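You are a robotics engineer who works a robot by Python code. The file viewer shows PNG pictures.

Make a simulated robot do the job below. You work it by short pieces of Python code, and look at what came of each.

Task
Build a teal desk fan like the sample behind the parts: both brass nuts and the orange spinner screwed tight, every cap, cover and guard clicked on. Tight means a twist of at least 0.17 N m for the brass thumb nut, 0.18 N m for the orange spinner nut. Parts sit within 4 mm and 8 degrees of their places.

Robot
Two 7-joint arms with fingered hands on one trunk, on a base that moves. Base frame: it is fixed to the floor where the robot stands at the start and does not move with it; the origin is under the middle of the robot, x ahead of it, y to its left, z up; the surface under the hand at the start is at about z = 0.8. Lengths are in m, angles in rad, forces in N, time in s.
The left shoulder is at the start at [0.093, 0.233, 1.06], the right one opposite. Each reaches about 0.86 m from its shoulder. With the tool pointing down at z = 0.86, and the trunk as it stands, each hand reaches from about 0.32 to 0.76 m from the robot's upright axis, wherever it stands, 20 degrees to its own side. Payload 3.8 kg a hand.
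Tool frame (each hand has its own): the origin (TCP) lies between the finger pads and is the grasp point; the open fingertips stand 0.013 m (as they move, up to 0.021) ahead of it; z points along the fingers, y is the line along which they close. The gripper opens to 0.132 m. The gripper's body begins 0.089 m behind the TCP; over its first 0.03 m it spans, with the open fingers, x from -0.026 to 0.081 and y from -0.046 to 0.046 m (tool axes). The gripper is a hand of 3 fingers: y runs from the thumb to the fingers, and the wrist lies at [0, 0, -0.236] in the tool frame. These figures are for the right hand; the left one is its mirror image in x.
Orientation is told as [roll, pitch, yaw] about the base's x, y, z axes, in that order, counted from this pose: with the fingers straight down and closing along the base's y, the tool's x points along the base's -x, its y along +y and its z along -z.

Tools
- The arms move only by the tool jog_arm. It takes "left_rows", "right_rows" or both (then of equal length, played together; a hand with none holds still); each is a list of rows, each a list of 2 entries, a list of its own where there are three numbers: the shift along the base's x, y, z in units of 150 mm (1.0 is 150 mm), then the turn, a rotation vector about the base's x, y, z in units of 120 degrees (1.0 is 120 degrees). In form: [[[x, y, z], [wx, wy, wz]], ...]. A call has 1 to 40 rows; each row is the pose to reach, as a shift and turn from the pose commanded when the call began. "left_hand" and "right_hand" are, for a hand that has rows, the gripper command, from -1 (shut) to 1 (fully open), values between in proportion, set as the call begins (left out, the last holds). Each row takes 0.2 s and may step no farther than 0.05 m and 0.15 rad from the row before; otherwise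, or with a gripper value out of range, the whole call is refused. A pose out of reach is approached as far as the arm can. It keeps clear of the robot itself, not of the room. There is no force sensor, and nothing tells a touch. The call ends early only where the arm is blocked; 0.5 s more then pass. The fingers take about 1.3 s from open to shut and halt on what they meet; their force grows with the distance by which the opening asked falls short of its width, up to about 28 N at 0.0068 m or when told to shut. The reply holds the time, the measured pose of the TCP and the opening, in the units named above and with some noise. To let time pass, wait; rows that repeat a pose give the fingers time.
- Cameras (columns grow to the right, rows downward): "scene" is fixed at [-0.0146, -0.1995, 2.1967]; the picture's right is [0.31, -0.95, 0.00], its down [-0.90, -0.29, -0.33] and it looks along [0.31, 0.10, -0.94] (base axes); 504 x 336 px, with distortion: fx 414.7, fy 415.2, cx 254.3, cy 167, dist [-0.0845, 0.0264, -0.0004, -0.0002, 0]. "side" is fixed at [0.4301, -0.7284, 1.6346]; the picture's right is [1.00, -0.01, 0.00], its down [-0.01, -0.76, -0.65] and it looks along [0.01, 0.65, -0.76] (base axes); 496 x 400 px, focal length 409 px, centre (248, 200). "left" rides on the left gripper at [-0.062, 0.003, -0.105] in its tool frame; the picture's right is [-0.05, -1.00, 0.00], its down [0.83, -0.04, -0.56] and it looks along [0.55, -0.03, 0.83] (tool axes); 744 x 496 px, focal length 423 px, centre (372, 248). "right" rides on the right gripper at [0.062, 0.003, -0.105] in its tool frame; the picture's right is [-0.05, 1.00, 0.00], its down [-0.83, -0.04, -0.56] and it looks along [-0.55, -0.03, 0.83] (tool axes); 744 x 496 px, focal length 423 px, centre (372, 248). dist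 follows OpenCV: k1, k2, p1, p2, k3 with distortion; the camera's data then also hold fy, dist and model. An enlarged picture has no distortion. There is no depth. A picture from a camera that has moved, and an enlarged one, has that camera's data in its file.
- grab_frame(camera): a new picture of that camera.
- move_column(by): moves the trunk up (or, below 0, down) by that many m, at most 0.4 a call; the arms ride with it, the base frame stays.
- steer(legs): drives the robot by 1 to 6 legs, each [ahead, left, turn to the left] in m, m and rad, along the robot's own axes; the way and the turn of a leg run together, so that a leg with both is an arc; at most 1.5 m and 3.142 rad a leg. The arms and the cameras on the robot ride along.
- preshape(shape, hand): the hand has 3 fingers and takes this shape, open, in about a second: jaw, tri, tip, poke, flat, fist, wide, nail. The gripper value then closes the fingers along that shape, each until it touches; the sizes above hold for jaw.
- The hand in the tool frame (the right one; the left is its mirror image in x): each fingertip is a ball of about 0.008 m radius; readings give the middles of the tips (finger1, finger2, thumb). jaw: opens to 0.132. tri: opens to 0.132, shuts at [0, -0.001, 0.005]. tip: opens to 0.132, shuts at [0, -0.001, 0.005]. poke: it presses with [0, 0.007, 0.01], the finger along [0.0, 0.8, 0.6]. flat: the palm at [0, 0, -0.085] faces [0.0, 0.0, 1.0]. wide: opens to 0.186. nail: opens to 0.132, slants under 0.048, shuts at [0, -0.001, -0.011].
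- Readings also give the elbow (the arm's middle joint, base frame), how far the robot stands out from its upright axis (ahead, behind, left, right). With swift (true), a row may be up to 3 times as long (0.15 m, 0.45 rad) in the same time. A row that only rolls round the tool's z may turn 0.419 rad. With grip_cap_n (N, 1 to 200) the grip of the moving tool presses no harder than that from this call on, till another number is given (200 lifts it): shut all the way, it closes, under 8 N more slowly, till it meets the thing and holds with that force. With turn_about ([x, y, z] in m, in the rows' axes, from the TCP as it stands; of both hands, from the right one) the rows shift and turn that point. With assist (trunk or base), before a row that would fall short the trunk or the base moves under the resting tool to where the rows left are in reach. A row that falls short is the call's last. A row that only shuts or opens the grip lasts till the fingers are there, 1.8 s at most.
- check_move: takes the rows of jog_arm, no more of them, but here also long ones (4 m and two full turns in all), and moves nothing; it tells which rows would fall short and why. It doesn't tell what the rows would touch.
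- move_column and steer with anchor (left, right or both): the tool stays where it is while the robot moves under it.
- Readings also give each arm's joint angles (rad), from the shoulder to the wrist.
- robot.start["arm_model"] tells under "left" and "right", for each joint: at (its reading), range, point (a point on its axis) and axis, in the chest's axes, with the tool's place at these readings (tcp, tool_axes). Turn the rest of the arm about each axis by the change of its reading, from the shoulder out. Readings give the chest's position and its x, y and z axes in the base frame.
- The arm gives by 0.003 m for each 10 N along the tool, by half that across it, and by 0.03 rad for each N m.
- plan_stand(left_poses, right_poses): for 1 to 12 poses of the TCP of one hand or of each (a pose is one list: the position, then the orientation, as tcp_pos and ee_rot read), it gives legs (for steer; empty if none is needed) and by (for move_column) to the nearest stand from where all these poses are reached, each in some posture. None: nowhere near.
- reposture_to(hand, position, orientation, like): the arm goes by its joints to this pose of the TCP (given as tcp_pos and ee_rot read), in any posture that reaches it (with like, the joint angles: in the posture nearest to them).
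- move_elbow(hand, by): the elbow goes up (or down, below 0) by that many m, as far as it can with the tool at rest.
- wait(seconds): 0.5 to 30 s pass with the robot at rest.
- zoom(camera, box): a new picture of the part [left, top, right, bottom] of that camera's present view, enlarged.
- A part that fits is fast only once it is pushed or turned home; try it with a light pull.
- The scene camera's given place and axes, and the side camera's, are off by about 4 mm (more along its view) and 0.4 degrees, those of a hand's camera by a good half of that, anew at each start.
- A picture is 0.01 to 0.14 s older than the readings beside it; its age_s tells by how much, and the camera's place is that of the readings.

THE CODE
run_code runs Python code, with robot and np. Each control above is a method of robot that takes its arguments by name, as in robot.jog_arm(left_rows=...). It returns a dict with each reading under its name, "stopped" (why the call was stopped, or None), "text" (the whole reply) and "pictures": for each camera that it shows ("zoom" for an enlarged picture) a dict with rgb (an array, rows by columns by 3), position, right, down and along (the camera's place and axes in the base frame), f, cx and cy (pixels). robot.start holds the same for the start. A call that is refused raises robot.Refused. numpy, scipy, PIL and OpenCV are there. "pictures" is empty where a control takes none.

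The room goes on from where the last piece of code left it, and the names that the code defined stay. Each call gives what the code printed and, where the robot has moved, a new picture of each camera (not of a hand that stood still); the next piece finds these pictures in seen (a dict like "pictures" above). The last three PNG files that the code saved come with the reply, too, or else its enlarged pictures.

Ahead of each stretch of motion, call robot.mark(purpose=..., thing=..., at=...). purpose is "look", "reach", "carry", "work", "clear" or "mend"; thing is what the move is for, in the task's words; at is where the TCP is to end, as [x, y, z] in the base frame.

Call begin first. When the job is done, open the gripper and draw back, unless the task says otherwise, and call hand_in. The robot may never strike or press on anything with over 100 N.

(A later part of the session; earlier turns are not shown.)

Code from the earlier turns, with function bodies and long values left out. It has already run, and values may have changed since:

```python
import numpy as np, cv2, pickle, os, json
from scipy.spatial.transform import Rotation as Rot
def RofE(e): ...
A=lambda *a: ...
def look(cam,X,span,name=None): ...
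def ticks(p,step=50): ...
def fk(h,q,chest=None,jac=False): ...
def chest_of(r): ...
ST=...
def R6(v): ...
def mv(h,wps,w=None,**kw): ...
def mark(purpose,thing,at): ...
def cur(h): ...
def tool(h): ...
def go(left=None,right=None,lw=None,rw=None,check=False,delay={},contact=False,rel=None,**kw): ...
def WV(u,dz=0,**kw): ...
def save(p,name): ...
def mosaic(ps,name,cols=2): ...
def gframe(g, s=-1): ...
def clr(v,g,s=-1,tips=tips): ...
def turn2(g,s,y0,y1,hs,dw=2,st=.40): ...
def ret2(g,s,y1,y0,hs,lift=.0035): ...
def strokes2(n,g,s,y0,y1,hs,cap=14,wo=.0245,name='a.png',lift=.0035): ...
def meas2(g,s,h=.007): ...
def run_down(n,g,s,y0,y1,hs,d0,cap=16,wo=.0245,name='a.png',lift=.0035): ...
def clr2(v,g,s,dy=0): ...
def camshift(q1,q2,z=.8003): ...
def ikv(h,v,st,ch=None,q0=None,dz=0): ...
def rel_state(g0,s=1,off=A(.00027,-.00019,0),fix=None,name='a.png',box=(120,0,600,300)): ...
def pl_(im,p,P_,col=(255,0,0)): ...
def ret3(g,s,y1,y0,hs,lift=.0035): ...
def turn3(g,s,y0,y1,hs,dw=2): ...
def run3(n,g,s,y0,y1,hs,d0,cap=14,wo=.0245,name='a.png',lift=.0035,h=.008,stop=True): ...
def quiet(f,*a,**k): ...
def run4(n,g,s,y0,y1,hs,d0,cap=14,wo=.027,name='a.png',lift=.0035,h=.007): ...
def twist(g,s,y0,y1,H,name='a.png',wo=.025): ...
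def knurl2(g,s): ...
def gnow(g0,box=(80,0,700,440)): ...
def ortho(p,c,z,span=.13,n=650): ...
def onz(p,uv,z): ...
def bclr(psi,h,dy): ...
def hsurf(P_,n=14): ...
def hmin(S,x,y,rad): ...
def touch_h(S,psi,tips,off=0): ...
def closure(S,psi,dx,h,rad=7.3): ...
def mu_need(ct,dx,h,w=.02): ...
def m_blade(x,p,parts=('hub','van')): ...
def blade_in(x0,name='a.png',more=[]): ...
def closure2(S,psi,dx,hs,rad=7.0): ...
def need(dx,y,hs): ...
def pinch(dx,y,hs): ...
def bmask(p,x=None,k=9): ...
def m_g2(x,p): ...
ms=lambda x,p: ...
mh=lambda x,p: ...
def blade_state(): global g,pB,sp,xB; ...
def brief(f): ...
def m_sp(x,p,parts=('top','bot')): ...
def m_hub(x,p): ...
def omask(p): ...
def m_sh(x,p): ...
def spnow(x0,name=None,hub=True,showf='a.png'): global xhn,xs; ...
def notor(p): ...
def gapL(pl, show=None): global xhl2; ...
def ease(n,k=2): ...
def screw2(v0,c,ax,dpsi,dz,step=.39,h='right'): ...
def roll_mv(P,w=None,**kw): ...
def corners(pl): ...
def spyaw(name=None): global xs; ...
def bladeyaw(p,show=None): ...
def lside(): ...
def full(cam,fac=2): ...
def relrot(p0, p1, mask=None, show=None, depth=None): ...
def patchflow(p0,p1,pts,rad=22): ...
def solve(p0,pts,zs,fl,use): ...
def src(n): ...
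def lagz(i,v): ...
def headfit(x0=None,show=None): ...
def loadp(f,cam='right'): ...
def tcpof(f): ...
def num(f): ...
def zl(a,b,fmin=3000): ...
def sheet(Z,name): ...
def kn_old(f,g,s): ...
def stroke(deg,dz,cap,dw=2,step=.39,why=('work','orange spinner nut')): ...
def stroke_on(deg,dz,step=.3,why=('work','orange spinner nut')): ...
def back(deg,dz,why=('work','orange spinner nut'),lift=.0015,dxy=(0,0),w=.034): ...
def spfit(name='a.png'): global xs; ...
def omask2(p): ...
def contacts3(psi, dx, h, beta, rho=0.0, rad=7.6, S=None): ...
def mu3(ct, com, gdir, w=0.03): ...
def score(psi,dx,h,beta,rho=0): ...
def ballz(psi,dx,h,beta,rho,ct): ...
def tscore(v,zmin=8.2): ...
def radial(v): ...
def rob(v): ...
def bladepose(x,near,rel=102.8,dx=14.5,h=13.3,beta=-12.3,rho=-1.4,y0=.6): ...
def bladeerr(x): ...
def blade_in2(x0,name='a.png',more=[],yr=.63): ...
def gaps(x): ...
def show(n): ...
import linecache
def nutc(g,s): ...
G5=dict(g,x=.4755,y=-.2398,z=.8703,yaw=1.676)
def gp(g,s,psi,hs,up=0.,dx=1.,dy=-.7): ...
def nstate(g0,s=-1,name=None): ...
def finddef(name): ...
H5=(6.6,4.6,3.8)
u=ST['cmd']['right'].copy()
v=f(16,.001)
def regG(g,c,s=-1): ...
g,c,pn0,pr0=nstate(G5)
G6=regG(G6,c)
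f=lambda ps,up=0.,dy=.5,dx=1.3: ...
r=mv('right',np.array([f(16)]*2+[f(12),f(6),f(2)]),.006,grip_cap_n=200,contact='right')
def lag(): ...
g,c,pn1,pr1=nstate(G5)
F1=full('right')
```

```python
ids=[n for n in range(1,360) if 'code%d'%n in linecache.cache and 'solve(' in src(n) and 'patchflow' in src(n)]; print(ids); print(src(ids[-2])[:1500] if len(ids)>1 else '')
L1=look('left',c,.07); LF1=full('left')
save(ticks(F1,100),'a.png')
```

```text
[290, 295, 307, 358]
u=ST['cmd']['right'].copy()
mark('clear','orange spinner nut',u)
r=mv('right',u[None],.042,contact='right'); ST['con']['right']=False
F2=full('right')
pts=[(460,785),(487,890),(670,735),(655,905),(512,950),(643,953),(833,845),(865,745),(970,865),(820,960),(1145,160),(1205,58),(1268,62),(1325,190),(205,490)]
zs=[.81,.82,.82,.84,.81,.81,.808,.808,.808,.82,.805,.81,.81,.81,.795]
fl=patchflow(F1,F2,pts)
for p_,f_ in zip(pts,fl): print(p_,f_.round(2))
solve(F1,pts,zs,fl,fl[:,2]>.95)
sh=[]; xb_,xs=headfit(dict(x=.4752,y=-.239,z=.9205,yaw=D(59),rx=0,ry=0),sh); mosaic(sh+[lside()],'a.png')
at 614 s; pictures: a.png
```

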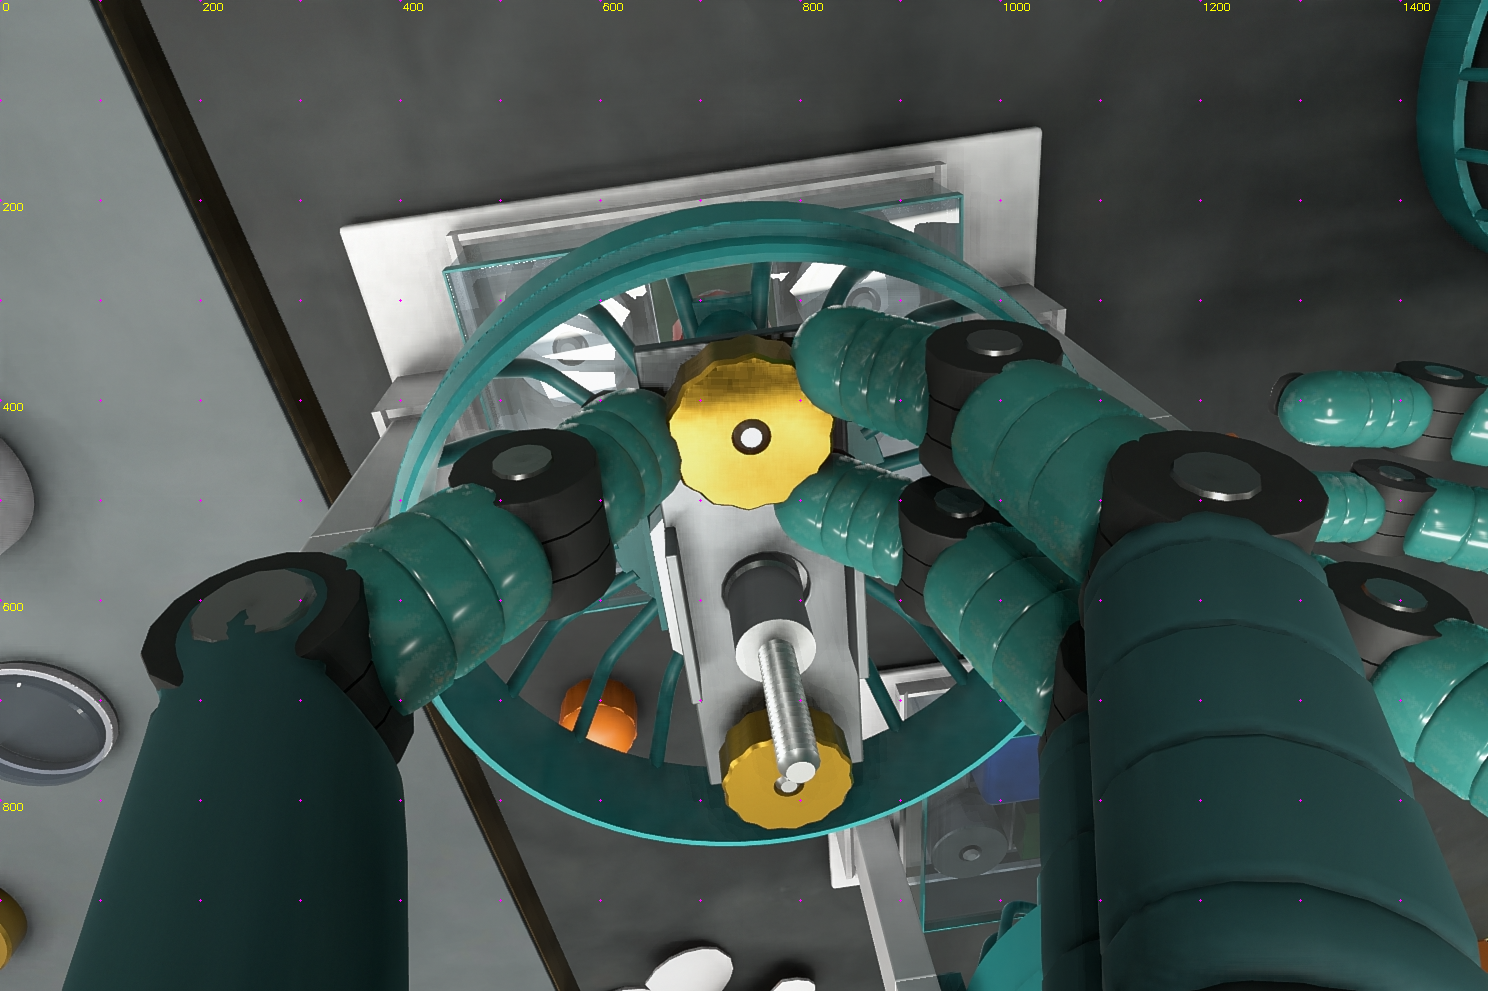

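```python
u=ST['cmd']['right'].copy()
r=mv('right',u[None],.0235,contact='right'); lag()
F2=full('right')
pts=[(590,695),(610,745),(25,690),(100,745),(24,500),(24,915),(705,962),(836,880),(970,853),(927,925),(985,795),(1460,75),(1460,155)]
zs=[.81,.81,.8,.8,.81,.8,.81,.803,.82,.825,.82,.82,.82]
fl=patchflow(F1,F2,pts)
for p_,f_ in zip(pts,fl): print(p_,f_.round(2))
solve(F1,pts,zs,fl,fl[:,2]>.95)
print(patchflow(F1,F2,[(342,232),(1038,130),(750,437),(800,770),(700,780),(400,380)]).round(2))
g,c,pn2,pr2=nstate(G5); mosaic([pn1,pn2,L1,look('left',c,.07)],'a.png')
```

```text
t 615.1 right p [ 0.4408 -0.2449  0.9159] yaw 2.15 tilt [5.85 4.82] | meas-cmd mm [-0.   0.7 -0.6] deg [ 0.14  0.03 -0.01] | w 0.0237 tips [[0.0121, 0.0192, 0.0057], [-0.0114, 0.017, 0.0042], [-0.0004, -0.02, 0.0029]] q [1.173, 1.662, -0.166, 2.485, 2.098, -1.682, -0.239]
  lag deg [0.1, 0.18, 0.14] []
(590, 695) [8.24 3.43 0.93]
(610, 745) [6.14 6.09 0.97]
(25, 690) [2.69 3.96 1.  ]
(100, 745) [2.76 3.42 0.87]
(24, 500) [1.75 5.1  0.99]
(24, 915) [3.4  4.08 1.  ]
(705, 962) [3.75 2.24 1.  ]
(836, 880) [3.48 1.73 1.  ]
(970, 853) [3.59 1.44 0.99]
(927, 925) [3.92 1.61 1.  ]
(985, 795) [4.82 2.97 0.93]
(1460, 75) [ 2.3  -3.83  0.99]
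(1460, 155) [ 2.52 -2.91  0.99]
shift mm [-0.02 -0.01  0.5 ] rot deg (tool) [-0.001  0.069  0.296] sd [0.021 0.024 0.021] rms 5.48 -> twist Nm 0.172
[[ 0.41  2.48  1.  ]
 [ 0.76 -0.78  1.  ]
 [  nan   nan  0.  ]
 [ 3.64  5.27  0.92]
 [ 6.67  5.52  1.  ]
 [ 0.88  2.36  1.  ]]
  knurl [24.1, 0.22, 198.0] top [ 0.4398 -0.2432  0.9142] tipd 0.23
  guard [ 0.4752 -0.2397  0.8707] [ 0.  -0.1] nut in tool [0.66 1.27 4.2 ] tips (u,v,h) [[10.2, -18.7, 5.4], [-13.1, -14.8, 4.7], [0.4, 21.3, 3.0]] r [21.3 19.8 21.3]
at 615 s; pictures: scene, right, side, a.png
```

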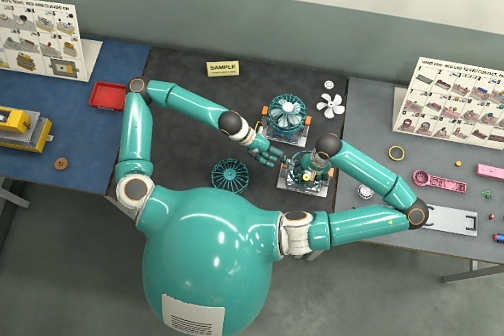

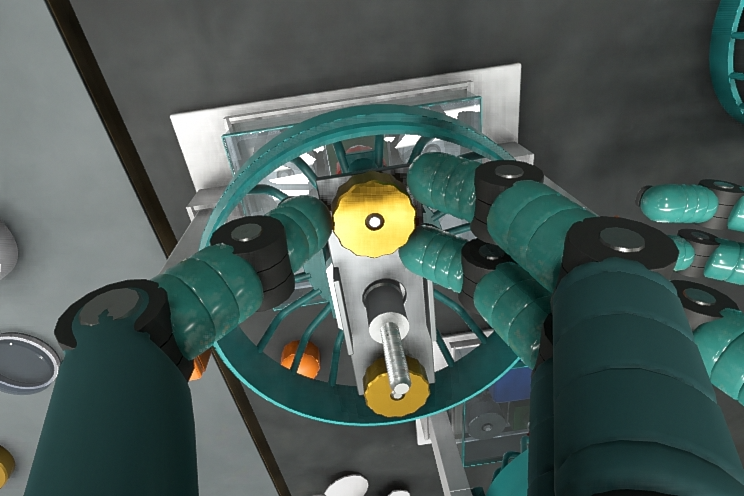

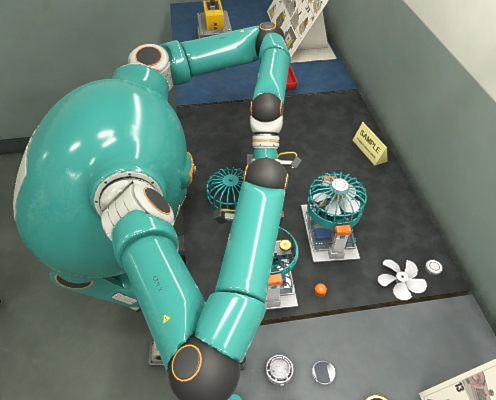

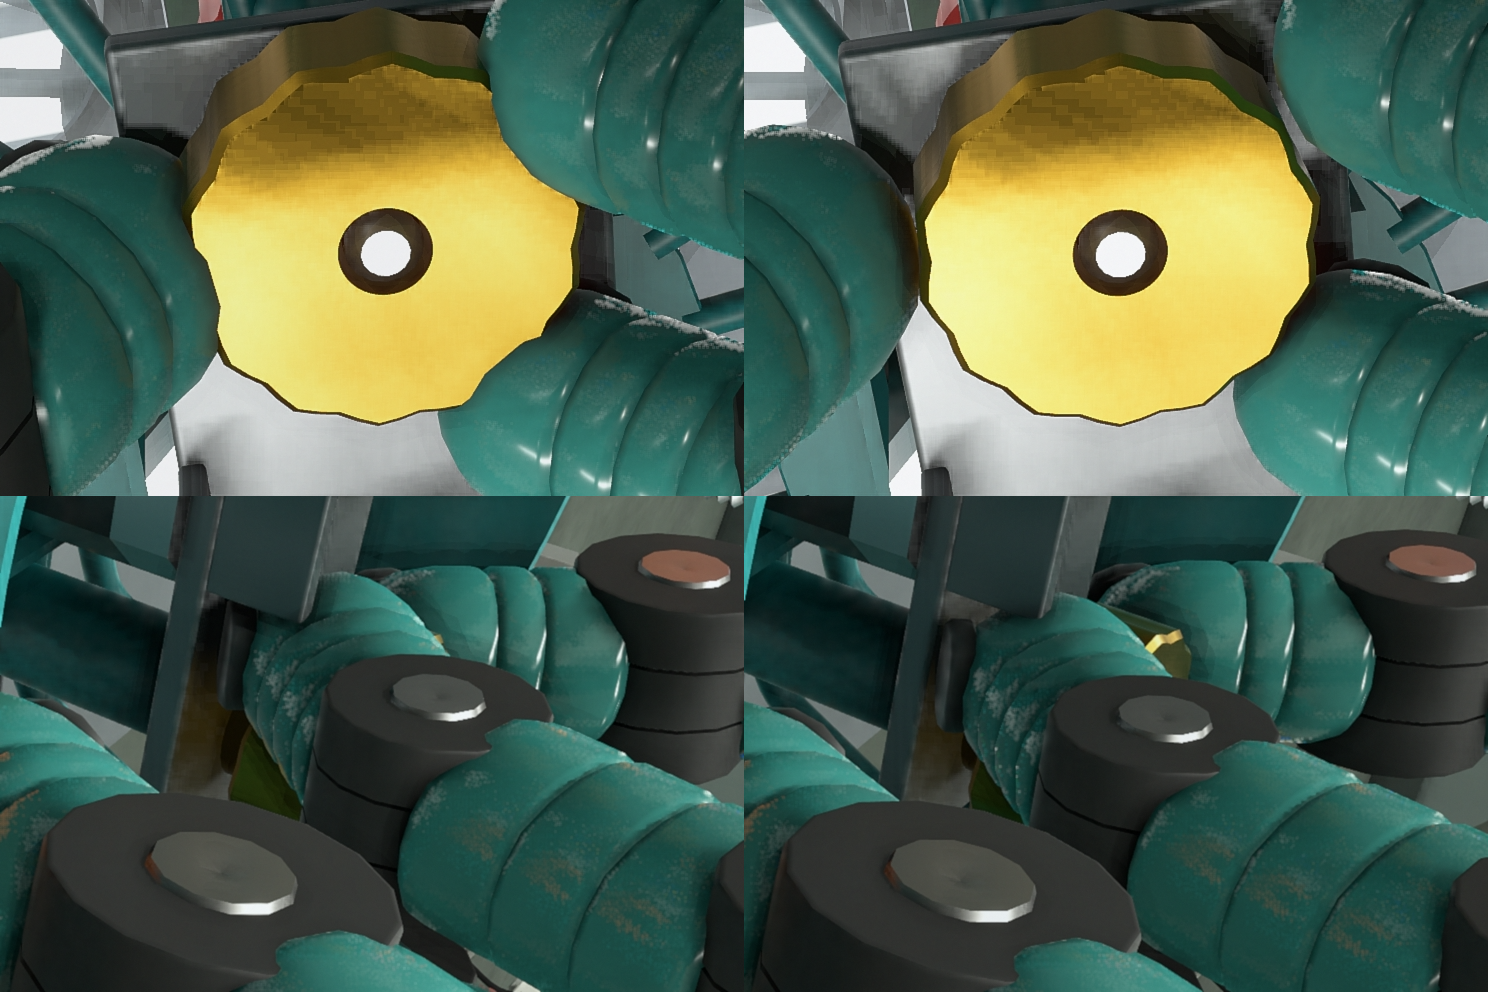

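```python
f=lambda ps,up=0.,dy=.7,dx=.9: gp(G6,-1,ps,H5,up+.0005,dx=dx,dy=dy)
mark('mend','near brass thumb nut (tighten more)',f(8))
r=mv('right',np.array([f(5,.0005),f(12,.001),f(17.5)]),contact='right'); lag()
g,c,pn0,pr0=nstate(G5)
r=mv('right',np.array([f(17.5)]*2+[f(14.5),f(10.5),f(8)]),.006,grip_cap_n=200,contact='right')
lag(); g,c,pn1,pr1=nstate(G5); F1=full('right'); L1=look('left',c,.07)
mosaic([pn0,pn1,L1],'a.png'); save(ticks(F1,100),'b.png')
```

```text
t 616.1 right p [ 0.4403 -0.2446  0.9163] yaw 17.63 tilt [4.26 6.41] | meas-cmd mm [-0.4  0.7 -0.2] deg [ 0.12 -0.03  0.21] | w 0.024 tips [[0.0121, 0.0192, 0.0057], [-0.0114, 0.017, 0.0042], [-0.0004, -0.02, 0.0029]] q [1.23, 1.571, -0.197, 2.47, 2.096, -1.78, -0.447]
  lag deg [0.13, 0.19, 0.13] []
  knurl [25.1, 0.2, 191.0] top [ 0.4389 -0.2434  0.9133] tipd 0.24
  guard [ 0.4752 -0.24    0.8705] [ 0.2 -1.2] nut in tool [0.52 1.19 4.2 ] tips (u,v,h) [[14.9, -15.3, 6.9], [-8.5, -17.9, 5.7], [-5.2, 20.6, 4.2]] r [21.4 19.8 21.2]
t 617.6 right p [ 0.4392 -0.2452  0.9163] yaw 8.50 tilt [5.43 5.66] | meas-cmd mm [-1.4  0.4 -0.2] deg [0.49 0.16 0.25] | w 0.0181 tips [[0.012, 0.016, 0.0052], [-0.0127, 0.0142, 0.0044], [0.0004, -0.0159, 0.0034]] q [1.196, 1.625, -0.175, 2.478, 2.101, -1.723, -0.325]
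  lag deg [0.44, 0.53, 0.49] []
  knurl [23.5, 0.2, 110.0] top [ 0.4385 -0.243   0.9143] tipd 0.22
  guard [ 0.4737 -0.2401  0.8705] [-0.1  0.4] nut in tool [-0.01  1.83  4.2 ] tips (u,v,h) [[12.6, -13.6, 5.8], [-12.1, -12.9, 4.5], [-0.3, 17.7, 3.2]] r [18.5 17.7 17.7]
at 618 s; pictures: scene, right, side, a.png, b.png
```

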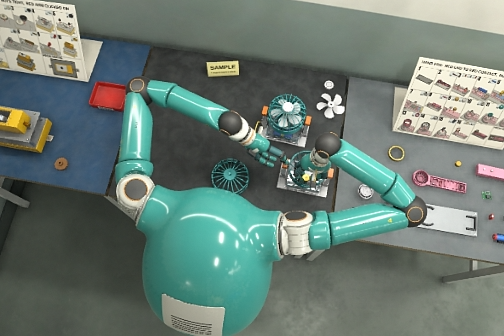

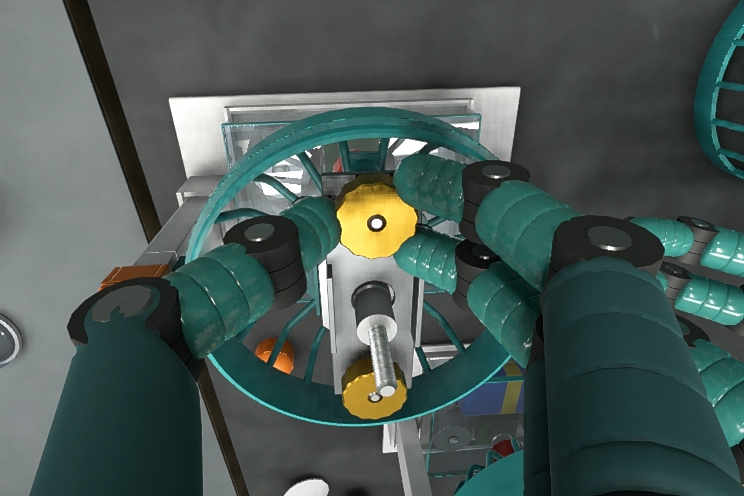

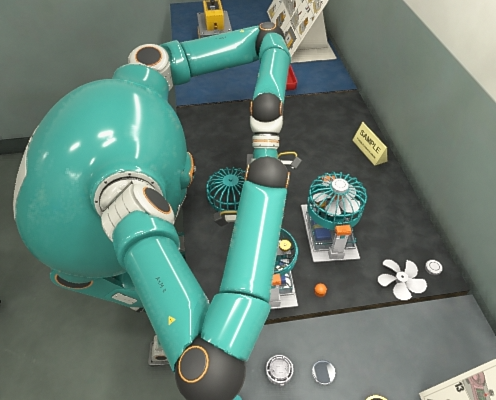

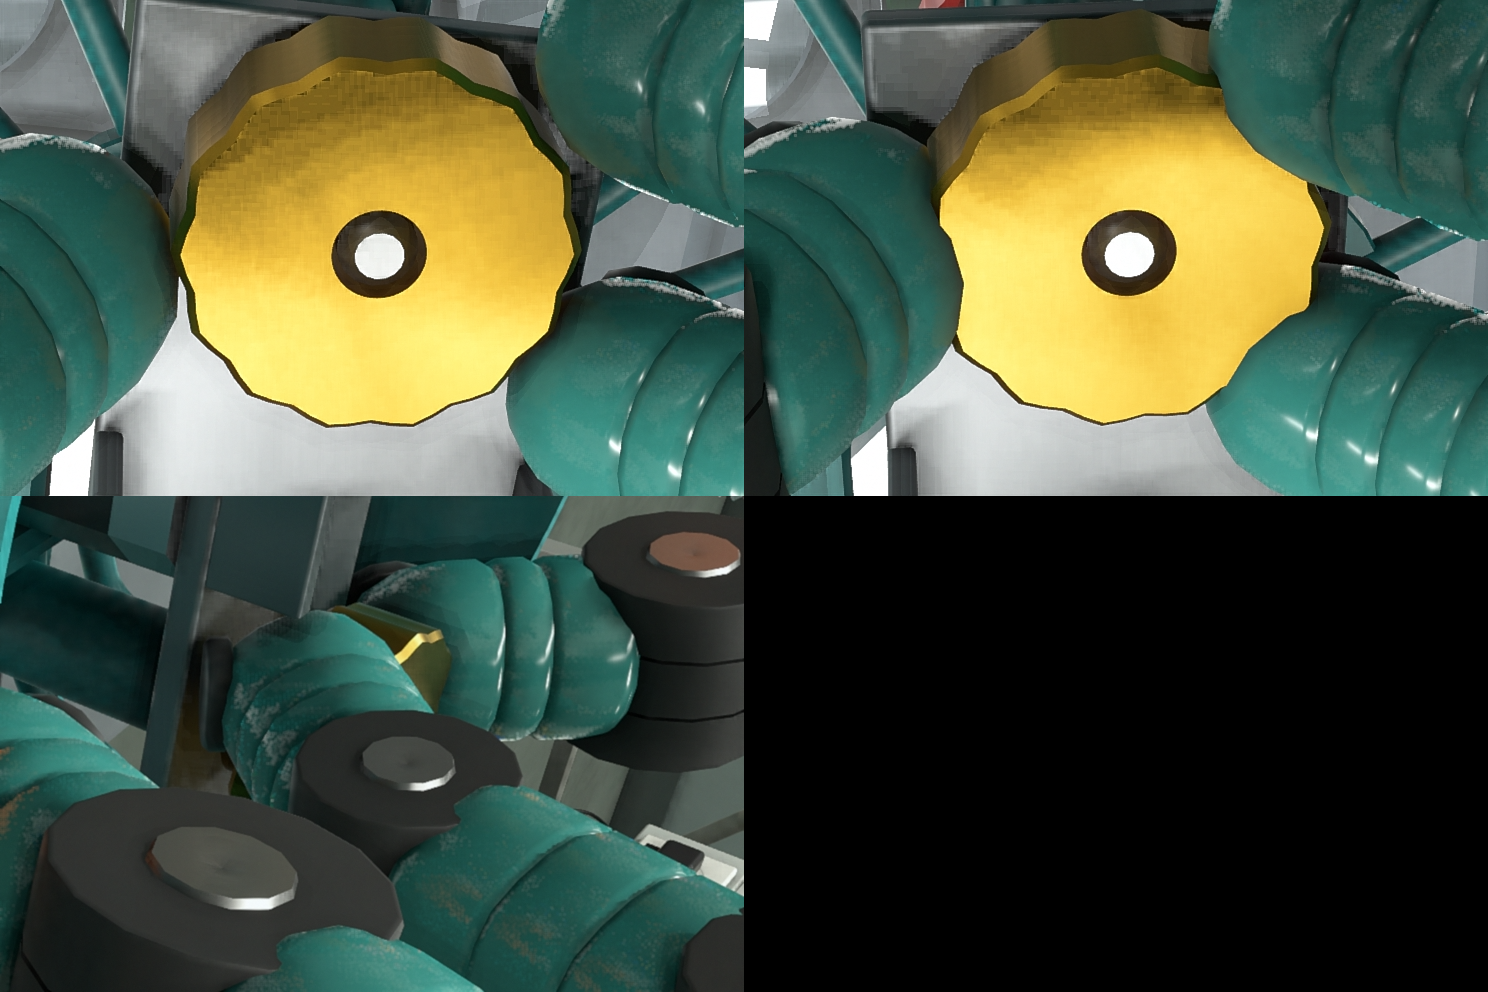

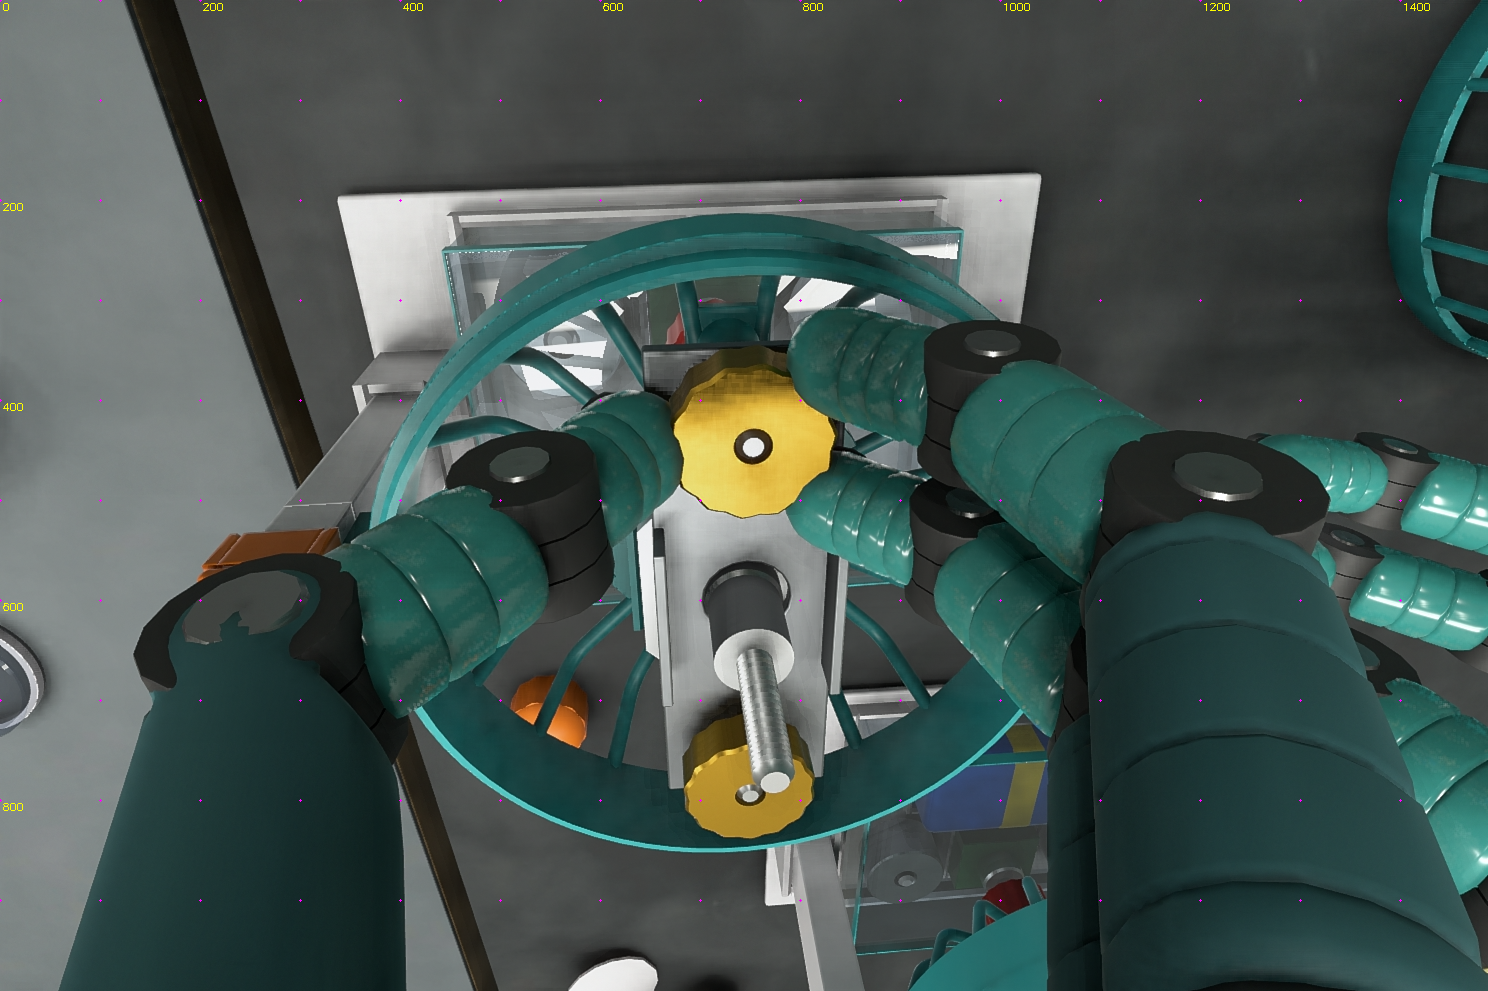

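```python
u=ST['cmd']['right'].copy()
r=mv('right',u[None],.026,contact='right'); lag()
F2=full('right')
pts=[(640,966),(770,900),(905,880),(858,948),(932,826),(1003,872),(25,650),(25,715),(1440,170),(1432,243),(1445,305),(1462,85),(342,198),(1038,176)]
zs=[.81,.803,.82,.825,.82,.82,.8,.8,.81,.81,.81,.81,.803,.803]
fl=patchflow(F1,F2,pts)
for p_,f_ in zip(pts,fl): print(p_,f_.round(2))
solve(F1,pts,zs,fl,(fl[:,2]>.95)&(np.arange(len(pts))<12)); solve(F1,pts,zs,fl,(fl[:,2]>.95))
g,c,pn2,pr2=nstate(G5); mosaic([pn1,pn2,L1,look('left',c,.07)],'a.png')
```

```text
t 618.9 right p [ 0.4408 -0.2449  0.9168] yaw 8.10 tilt [5.48 5.66] | meas-cmd mm [0.2 0.7 0.3] deg [0.1  0.21 0.25] | w 0.0256 tips [[0.0125, 0.0193, 0.0046], [-0.0124, 0.0188, 0.0056], [0.0003, -0.0214, 0.0036]] q [1.197, 1.625, -0.178, 2.477, 2.101, -1.723, -0.318]
  lag deg [0.09, 0.09, 0.1] []
(640, 966) [ 3.52 -1.78  1.  ]
(770, 900) [ 2.8  -2.34  1.  ]
(905, 880) [ 3.   -2.91  0.98]
(858, 948) [ 2.8  -2.61  1.  ]
(932, 826) [ 3.11 -2.26  0.94]
(1003, 872) [ 2.65 -2.98  0.99]
(25, 650) [2.65 0.73 1.  ]
(25, 715) [2.58 0.88 0.99]
(1440, 170) [ 0.97 -8.32  0.99]
(1432, 243) [ 1.35 -7.98  0.99]
(1445, 305) [ 1.82 -7.68  0.99]
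(1462, 85) [ 0.88 -9.21  0.99]
(342, 198) [-2.18 -1.55  1.  ]
(1038, 176) [-1.37 -5.09  1.  ]
shift mm [-0.76  0.53 -0.08] rot deg (tool) [ 0.005 -0.075  0.374] sd [0.029 0.022 0.021] rms 0.88 -> twist Nm 0.218
shift mm [-0.81  0.4  -0.15] rot deg (tool) [-0.012 -0.057  0.358] sd [0.017 0.015 0.011] rms 1.09 -> twist Nm 0.208
  knurl [24.3, 0.22, 224.0] top [ 0.4402 -0.2436  0.914 ] tipd 0.1
  guard [ 0.4757 -0.2401  0.8705] [ 0.1 -0.1] nut in tool [0.02 0.93 4.2 ] tips (u,v,h) [[13.0, -17.8, 7.7], [-11.7, -18.4, 4.5], [-0.5, 22.3, 3.3]] r [22.1 21.8 22.3]
at 619 s; pictures: scene, right, side, a.png
```

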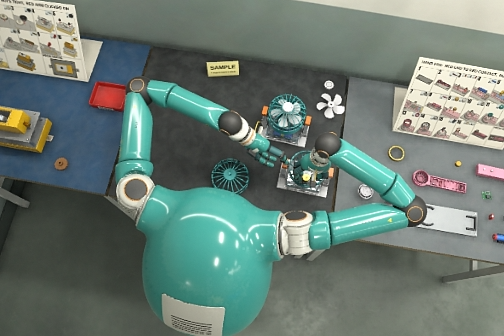

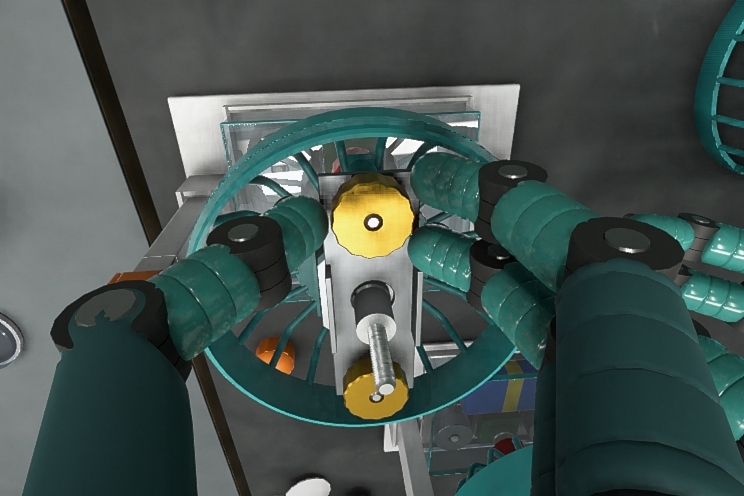

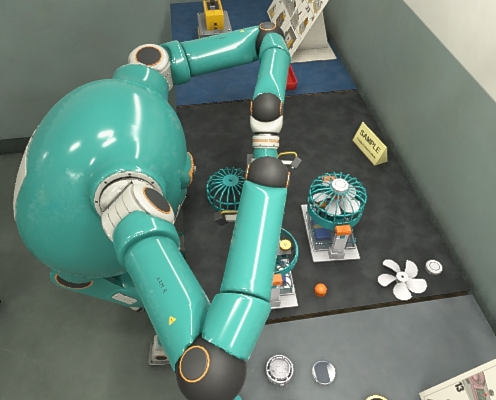

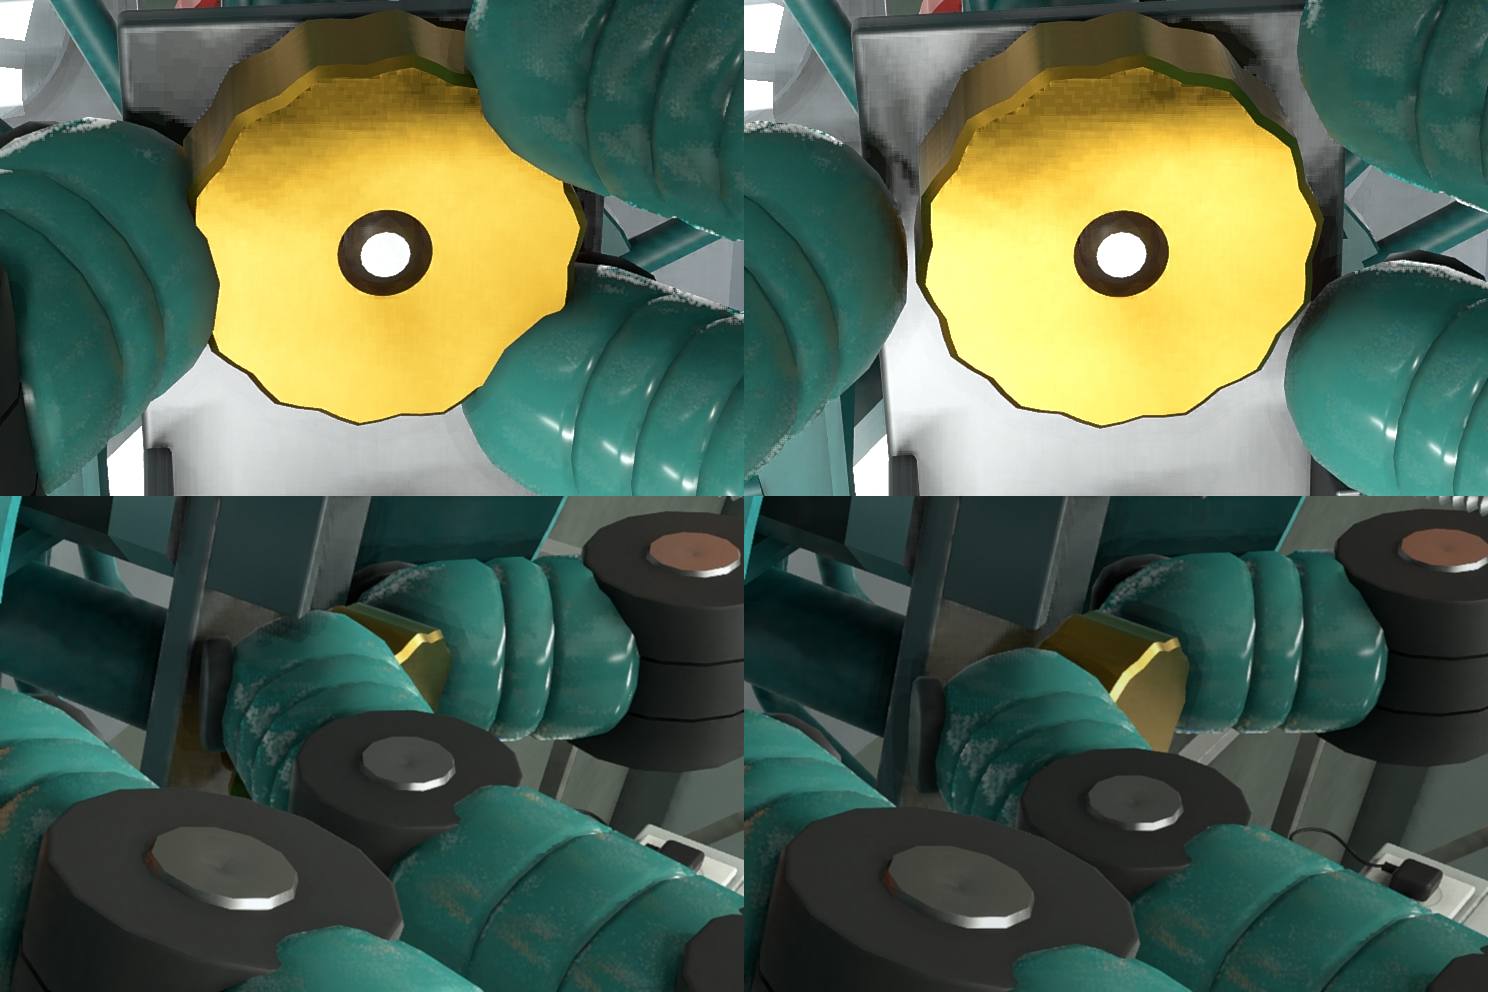

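```python
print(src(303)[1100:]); 
keep=dict(globals())
exec(src(303))
```

```text
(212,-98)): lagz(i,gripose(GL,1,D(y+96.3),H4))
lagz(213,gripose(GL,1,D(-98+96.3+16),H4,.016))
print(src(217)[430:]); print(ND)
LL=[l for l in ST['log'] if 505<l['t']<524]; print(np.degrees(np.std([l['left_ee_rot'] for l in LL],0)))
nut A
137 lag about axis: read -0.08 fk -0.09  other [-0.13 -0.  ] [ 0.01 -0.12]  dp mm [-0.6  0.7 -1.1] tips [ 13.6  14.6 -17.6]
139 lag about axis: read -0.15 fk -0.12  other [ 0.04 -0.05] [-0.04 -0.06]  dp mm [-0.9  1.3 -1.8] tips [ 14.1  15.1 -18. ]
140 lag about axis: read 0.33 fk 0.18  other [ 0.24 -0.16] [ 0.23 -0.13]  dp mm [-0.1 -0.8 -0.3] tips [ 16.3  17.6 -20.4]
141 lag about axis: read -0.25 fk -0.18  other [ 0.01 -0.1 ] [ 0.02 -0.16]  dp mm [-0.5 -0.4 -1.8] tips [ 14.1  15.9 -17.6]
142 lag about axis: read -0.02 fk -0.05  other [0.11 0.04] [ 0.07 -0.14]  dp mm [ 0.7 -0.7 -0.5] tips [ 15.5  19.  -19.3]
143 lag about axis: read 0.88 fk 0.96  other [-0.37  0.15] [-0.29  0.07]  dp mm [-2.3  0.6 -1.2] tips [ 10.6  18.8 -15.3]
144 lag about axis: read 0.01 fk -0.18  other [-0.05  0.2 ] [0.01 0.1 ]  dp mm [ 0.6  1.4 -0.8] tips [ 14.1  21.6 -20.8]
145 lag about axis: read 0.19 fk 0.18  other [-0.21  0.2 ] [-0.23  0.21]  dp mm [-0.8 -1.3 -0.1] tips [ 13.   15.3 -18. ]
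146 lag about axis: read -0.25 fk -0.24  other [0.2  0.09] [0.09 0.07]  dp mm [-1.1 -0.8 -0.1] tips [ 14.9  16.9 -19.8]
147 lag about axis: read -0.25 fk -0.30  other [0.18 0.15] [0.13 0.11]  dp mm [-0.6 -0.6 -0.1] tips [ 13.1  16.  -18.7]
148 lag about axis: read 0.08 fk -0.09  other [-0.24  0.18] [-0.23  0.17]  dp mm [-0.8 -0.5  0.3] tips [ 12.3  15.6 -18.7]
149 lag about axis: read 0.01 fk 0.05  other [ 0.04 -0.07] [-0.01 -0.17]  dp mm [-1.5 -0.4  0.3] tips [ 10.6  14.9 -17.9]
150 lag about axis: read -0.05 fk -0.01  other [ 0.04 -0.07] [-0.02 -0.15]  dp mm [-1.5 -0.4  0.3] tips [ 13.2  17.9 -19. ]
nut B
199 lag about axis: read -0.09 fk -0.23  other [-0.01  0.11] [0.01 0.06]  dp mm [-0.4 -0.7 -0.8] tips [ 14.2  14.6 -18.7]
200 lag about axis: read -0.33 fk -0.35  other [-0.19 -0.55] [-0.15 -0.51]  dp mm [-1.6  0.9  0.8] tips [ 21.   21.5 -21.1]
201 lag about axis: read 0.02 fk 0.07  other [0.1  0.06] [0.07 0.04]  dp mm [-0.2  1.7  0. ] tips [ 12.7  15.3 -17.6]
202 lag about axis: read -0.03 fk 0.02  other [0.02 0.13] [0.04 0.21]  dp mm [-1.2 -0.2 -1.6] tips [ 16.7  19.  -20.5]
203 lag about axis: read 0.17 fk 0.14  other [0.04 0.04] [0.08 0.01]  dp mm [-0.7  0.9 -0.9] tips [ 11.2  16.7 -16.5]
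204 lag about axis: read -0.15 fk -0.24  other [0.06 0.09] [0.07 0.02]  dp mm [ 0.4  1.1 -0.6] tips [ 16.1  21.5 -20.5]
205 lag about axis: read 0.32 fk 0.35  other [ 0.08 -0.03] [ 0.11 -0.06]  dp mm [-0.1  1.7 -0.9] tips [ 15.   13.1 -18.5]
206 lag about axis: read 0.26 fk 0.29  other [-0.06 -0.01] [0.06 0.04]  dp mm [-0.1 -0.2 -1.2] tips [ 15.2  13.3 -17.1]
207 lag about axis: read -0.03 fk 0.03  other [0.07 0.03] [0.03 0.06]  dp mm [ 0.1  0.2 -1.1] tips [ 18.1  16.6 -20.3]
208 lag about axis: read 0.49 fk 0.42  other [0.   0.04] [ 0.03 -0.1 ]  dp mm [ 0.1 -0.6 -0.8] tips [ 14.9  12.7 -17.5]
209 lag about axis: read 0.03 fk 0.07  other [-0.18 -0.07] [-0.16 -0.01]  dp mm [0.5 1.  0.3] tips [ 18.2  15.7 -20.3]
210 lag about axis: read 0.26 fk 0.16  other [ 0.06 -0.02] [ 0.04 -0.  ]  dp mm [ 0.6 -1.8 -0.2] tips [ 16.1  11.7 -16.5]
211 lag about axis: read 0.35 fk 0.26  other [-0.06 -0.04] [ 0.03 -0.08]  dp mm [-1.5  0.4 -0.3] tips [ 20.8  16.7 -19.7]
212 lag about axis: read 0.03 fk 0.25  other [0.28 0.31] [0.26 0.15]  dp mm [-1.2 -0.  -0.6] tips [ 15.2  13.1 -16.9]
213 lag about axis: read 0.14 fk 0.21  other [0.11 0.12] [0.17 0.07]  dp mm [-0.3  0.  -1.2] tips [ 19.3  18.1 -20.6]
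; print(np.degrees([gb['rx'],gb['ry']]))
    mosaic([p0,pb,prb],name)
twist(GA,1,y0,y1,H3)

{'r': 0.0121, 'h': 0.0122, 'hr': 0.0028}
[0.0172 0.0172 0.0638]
at 619 s; pictures: none, as the robot has not moved
```

```python
G7=regG(g,c); print(G7)
H6=(5.5,5.8,4.5)
for dx in (.5,1.2):
  for ps in (16,13,10,7,4,1,-2,-5):
    v=gp(G7,1,ps,H6,dx=dx,dy=0); print(dx,ps,'closed',clr2(v,G7,1).round(1).tolist(),'open',clr2(v,G7,1,.004).round(1).min(0))
vh=gp(G7,1,10,H6,.004,dx=.8,dy=1); u=ST['cmd']['right'].copy()
wr=[WV(u,.017,v=.06,r=.005),WV(vh,.014,v=.14,r=.006),WV(vh,v=.06)]
P=go(right=wr,check=True)['right']; print(P.round(4))
```

```text
{'x': np.float64(0.4760893680398816), 'y': np.float64(-0.23971274029677833), 'z': np.float64(0.870513566808689), 'yaw': 1.676, 'rx': np.float64(0.0016609035226236633), 'ry': np.float64(-0.0017638500902480453)}
0.5 16 closed [[-0.6, 23.0], [22.9, 3.6], [16.8, 5.6]] open [-1.2  2.8]
0.5 13 closed [[-0.0, 21.8], [23.7, 3.1], [15.9, 6.2]] open [-0.3  1.9]
0.5 10 closed [[0.6, 20.6], [24.6, 2.4], [15.0, 6.8]] open [0.7 1. ]
0.5 7 closed [[1.4, 19.4], [25.4, 1.7], [14.0, 7.5]] open [1.8 0.1]
0.5 4 closed [[2.1, 18.3], [26.1, 1.0], [13.1, 8.3]] open [ 2.8 -0.7]
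0.5 1 closed [[2.9, 17.2], [26.9, 0.3], [12.1, 9.1]] open [ 4.  -1.2]
0.5 -2 closed [[3.7, 16.2], [27.6, -0.3], [11.1, 10.1]] open [ 5.1 -1.2]
0.5 -5 closed [[4.6, 15.2], [28.2, -0.9], [10.2, 11.0]] open [ 6.2 -1.2]
1.2 16 closed [[0.1, 22.6], [23.6, 3.1], [17.5, 5.2]] open [-0.5  2.1]
1.2 13 closed [[0.6, 21.4], [24.4, 2.5], [16.6, 6.0]] open [0.4 1.2]
1.2 10 closed [[1.3, 20.2], [25.3, 1.8], [15.7, 6.6]] open [1.4 0.3]
1.2 7 closed [[2.0, 19.1], [26.1, 1.0], [14.7, 7.2]] open [ 2.4 -0.5]
1.2 4 closed [[2.8, 18.0], [26.8, 0.4], [13.7, 8.0]] open [ 3.5 -1.2]
1.2 1 closed [[3.6, 16.9], [27.5, -0.3], [12.8, 8.8]] open [ 4.6 -1.2]
1.2 -2 closed [[4.4, 15.9], [28.3, -0.9], [11.8, 9.7]] open [ 5.7 -1.2]
1.2 -5 closed [[5.3, 14.9], [28.9, -1.2], [10.9, 10.6]] open [ 6.8 -1.2]
7 rows: every row is in reach
right fingertips at the last pose, as now bent (base frame): [[0.498, -0.219, 0.917], [0.522, -0.216, 0.917], [0.517, -0.257, 0.915]]
[[ 0.4406 -0.2456  0.9218  0.1397  0.092   0.0944]
 [ 0.442  -0.2454  0.9324  0.1404  0.0919  0.0926]
 [ 0.4609 -0.2433  0.9339  0.1495  0.0909  0.0681]
 [ 0.485  -0.2405  0.9343  0.1612  0.0896  0.0369]
 [ 0.5067 -0.2379  0.9347  0.1717  0.0885  0.0088]
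 [ 0.5128 -0.2372  0.9261  0.1746  0.0881  0.0009]
 [ 0.5128 -0.2372  0.9209  0.1746  0.0881  0.0009]]
at 619 s; pictures: scene, side
```

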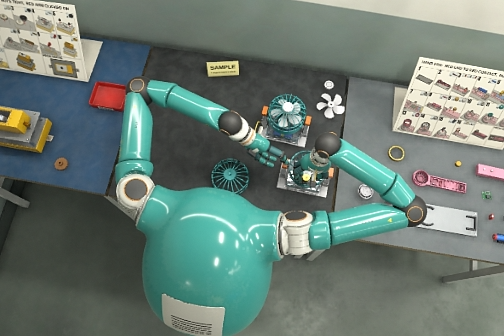

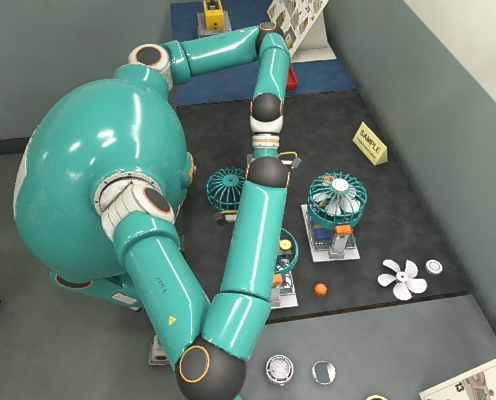

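```python
ST['con']['right']=False
vh=gp(G7,1,12.5,H6,.003,dx=.6,dy=1); u=ST['cmd']['right'].copy()
wr=[WV(u,.018,v=.06,r=.005),WV(vh,.015,v=.14,r=.006),WV(vh,v=.06)]
mark('work','far brass thumb nut (check tightness)',vh)
r=mv('right',wr)
g,c,pn0,pr0=nstate(G7,1); mosaic([pn0,pr0,look('left',c,.07)],'a.png')
```

```text
t 620.8 right p [ 0.5123 -0.2368  0.9199] yaw 12.59 tilt [5.06 0.36] | meas-cmd mm [-0.8  1.   0.2] deg [0.2  0.04 0.21] | w 0.0262 tips [[0.0125, 0.0214, 0.0052], [-0.0113, 0.021, 0.0045], [-0.0002, -0.0221, 0.0037]] q [1.433, 1.545, -0.443, 2.314, 1.932, -1.752, -0.478]
  knurl [7.5, 0.24, 221.0] top [ 0.5109 -0.2367  0.9146] tipd 0.11
  guard [ 0.4752 -0.2404  0.8706] [ 0.2 -0.7] nut in tool [1.39 0.03 4.2 ] tips (u,v,h) [[-13.5, 20.0, 8.3], [10.2, 22.2, 8.9], [4.1, -21.8, 6.0]] r [24.1 24.5 22.1]
at 621 s; pictures: scene, right, side, a.png
```

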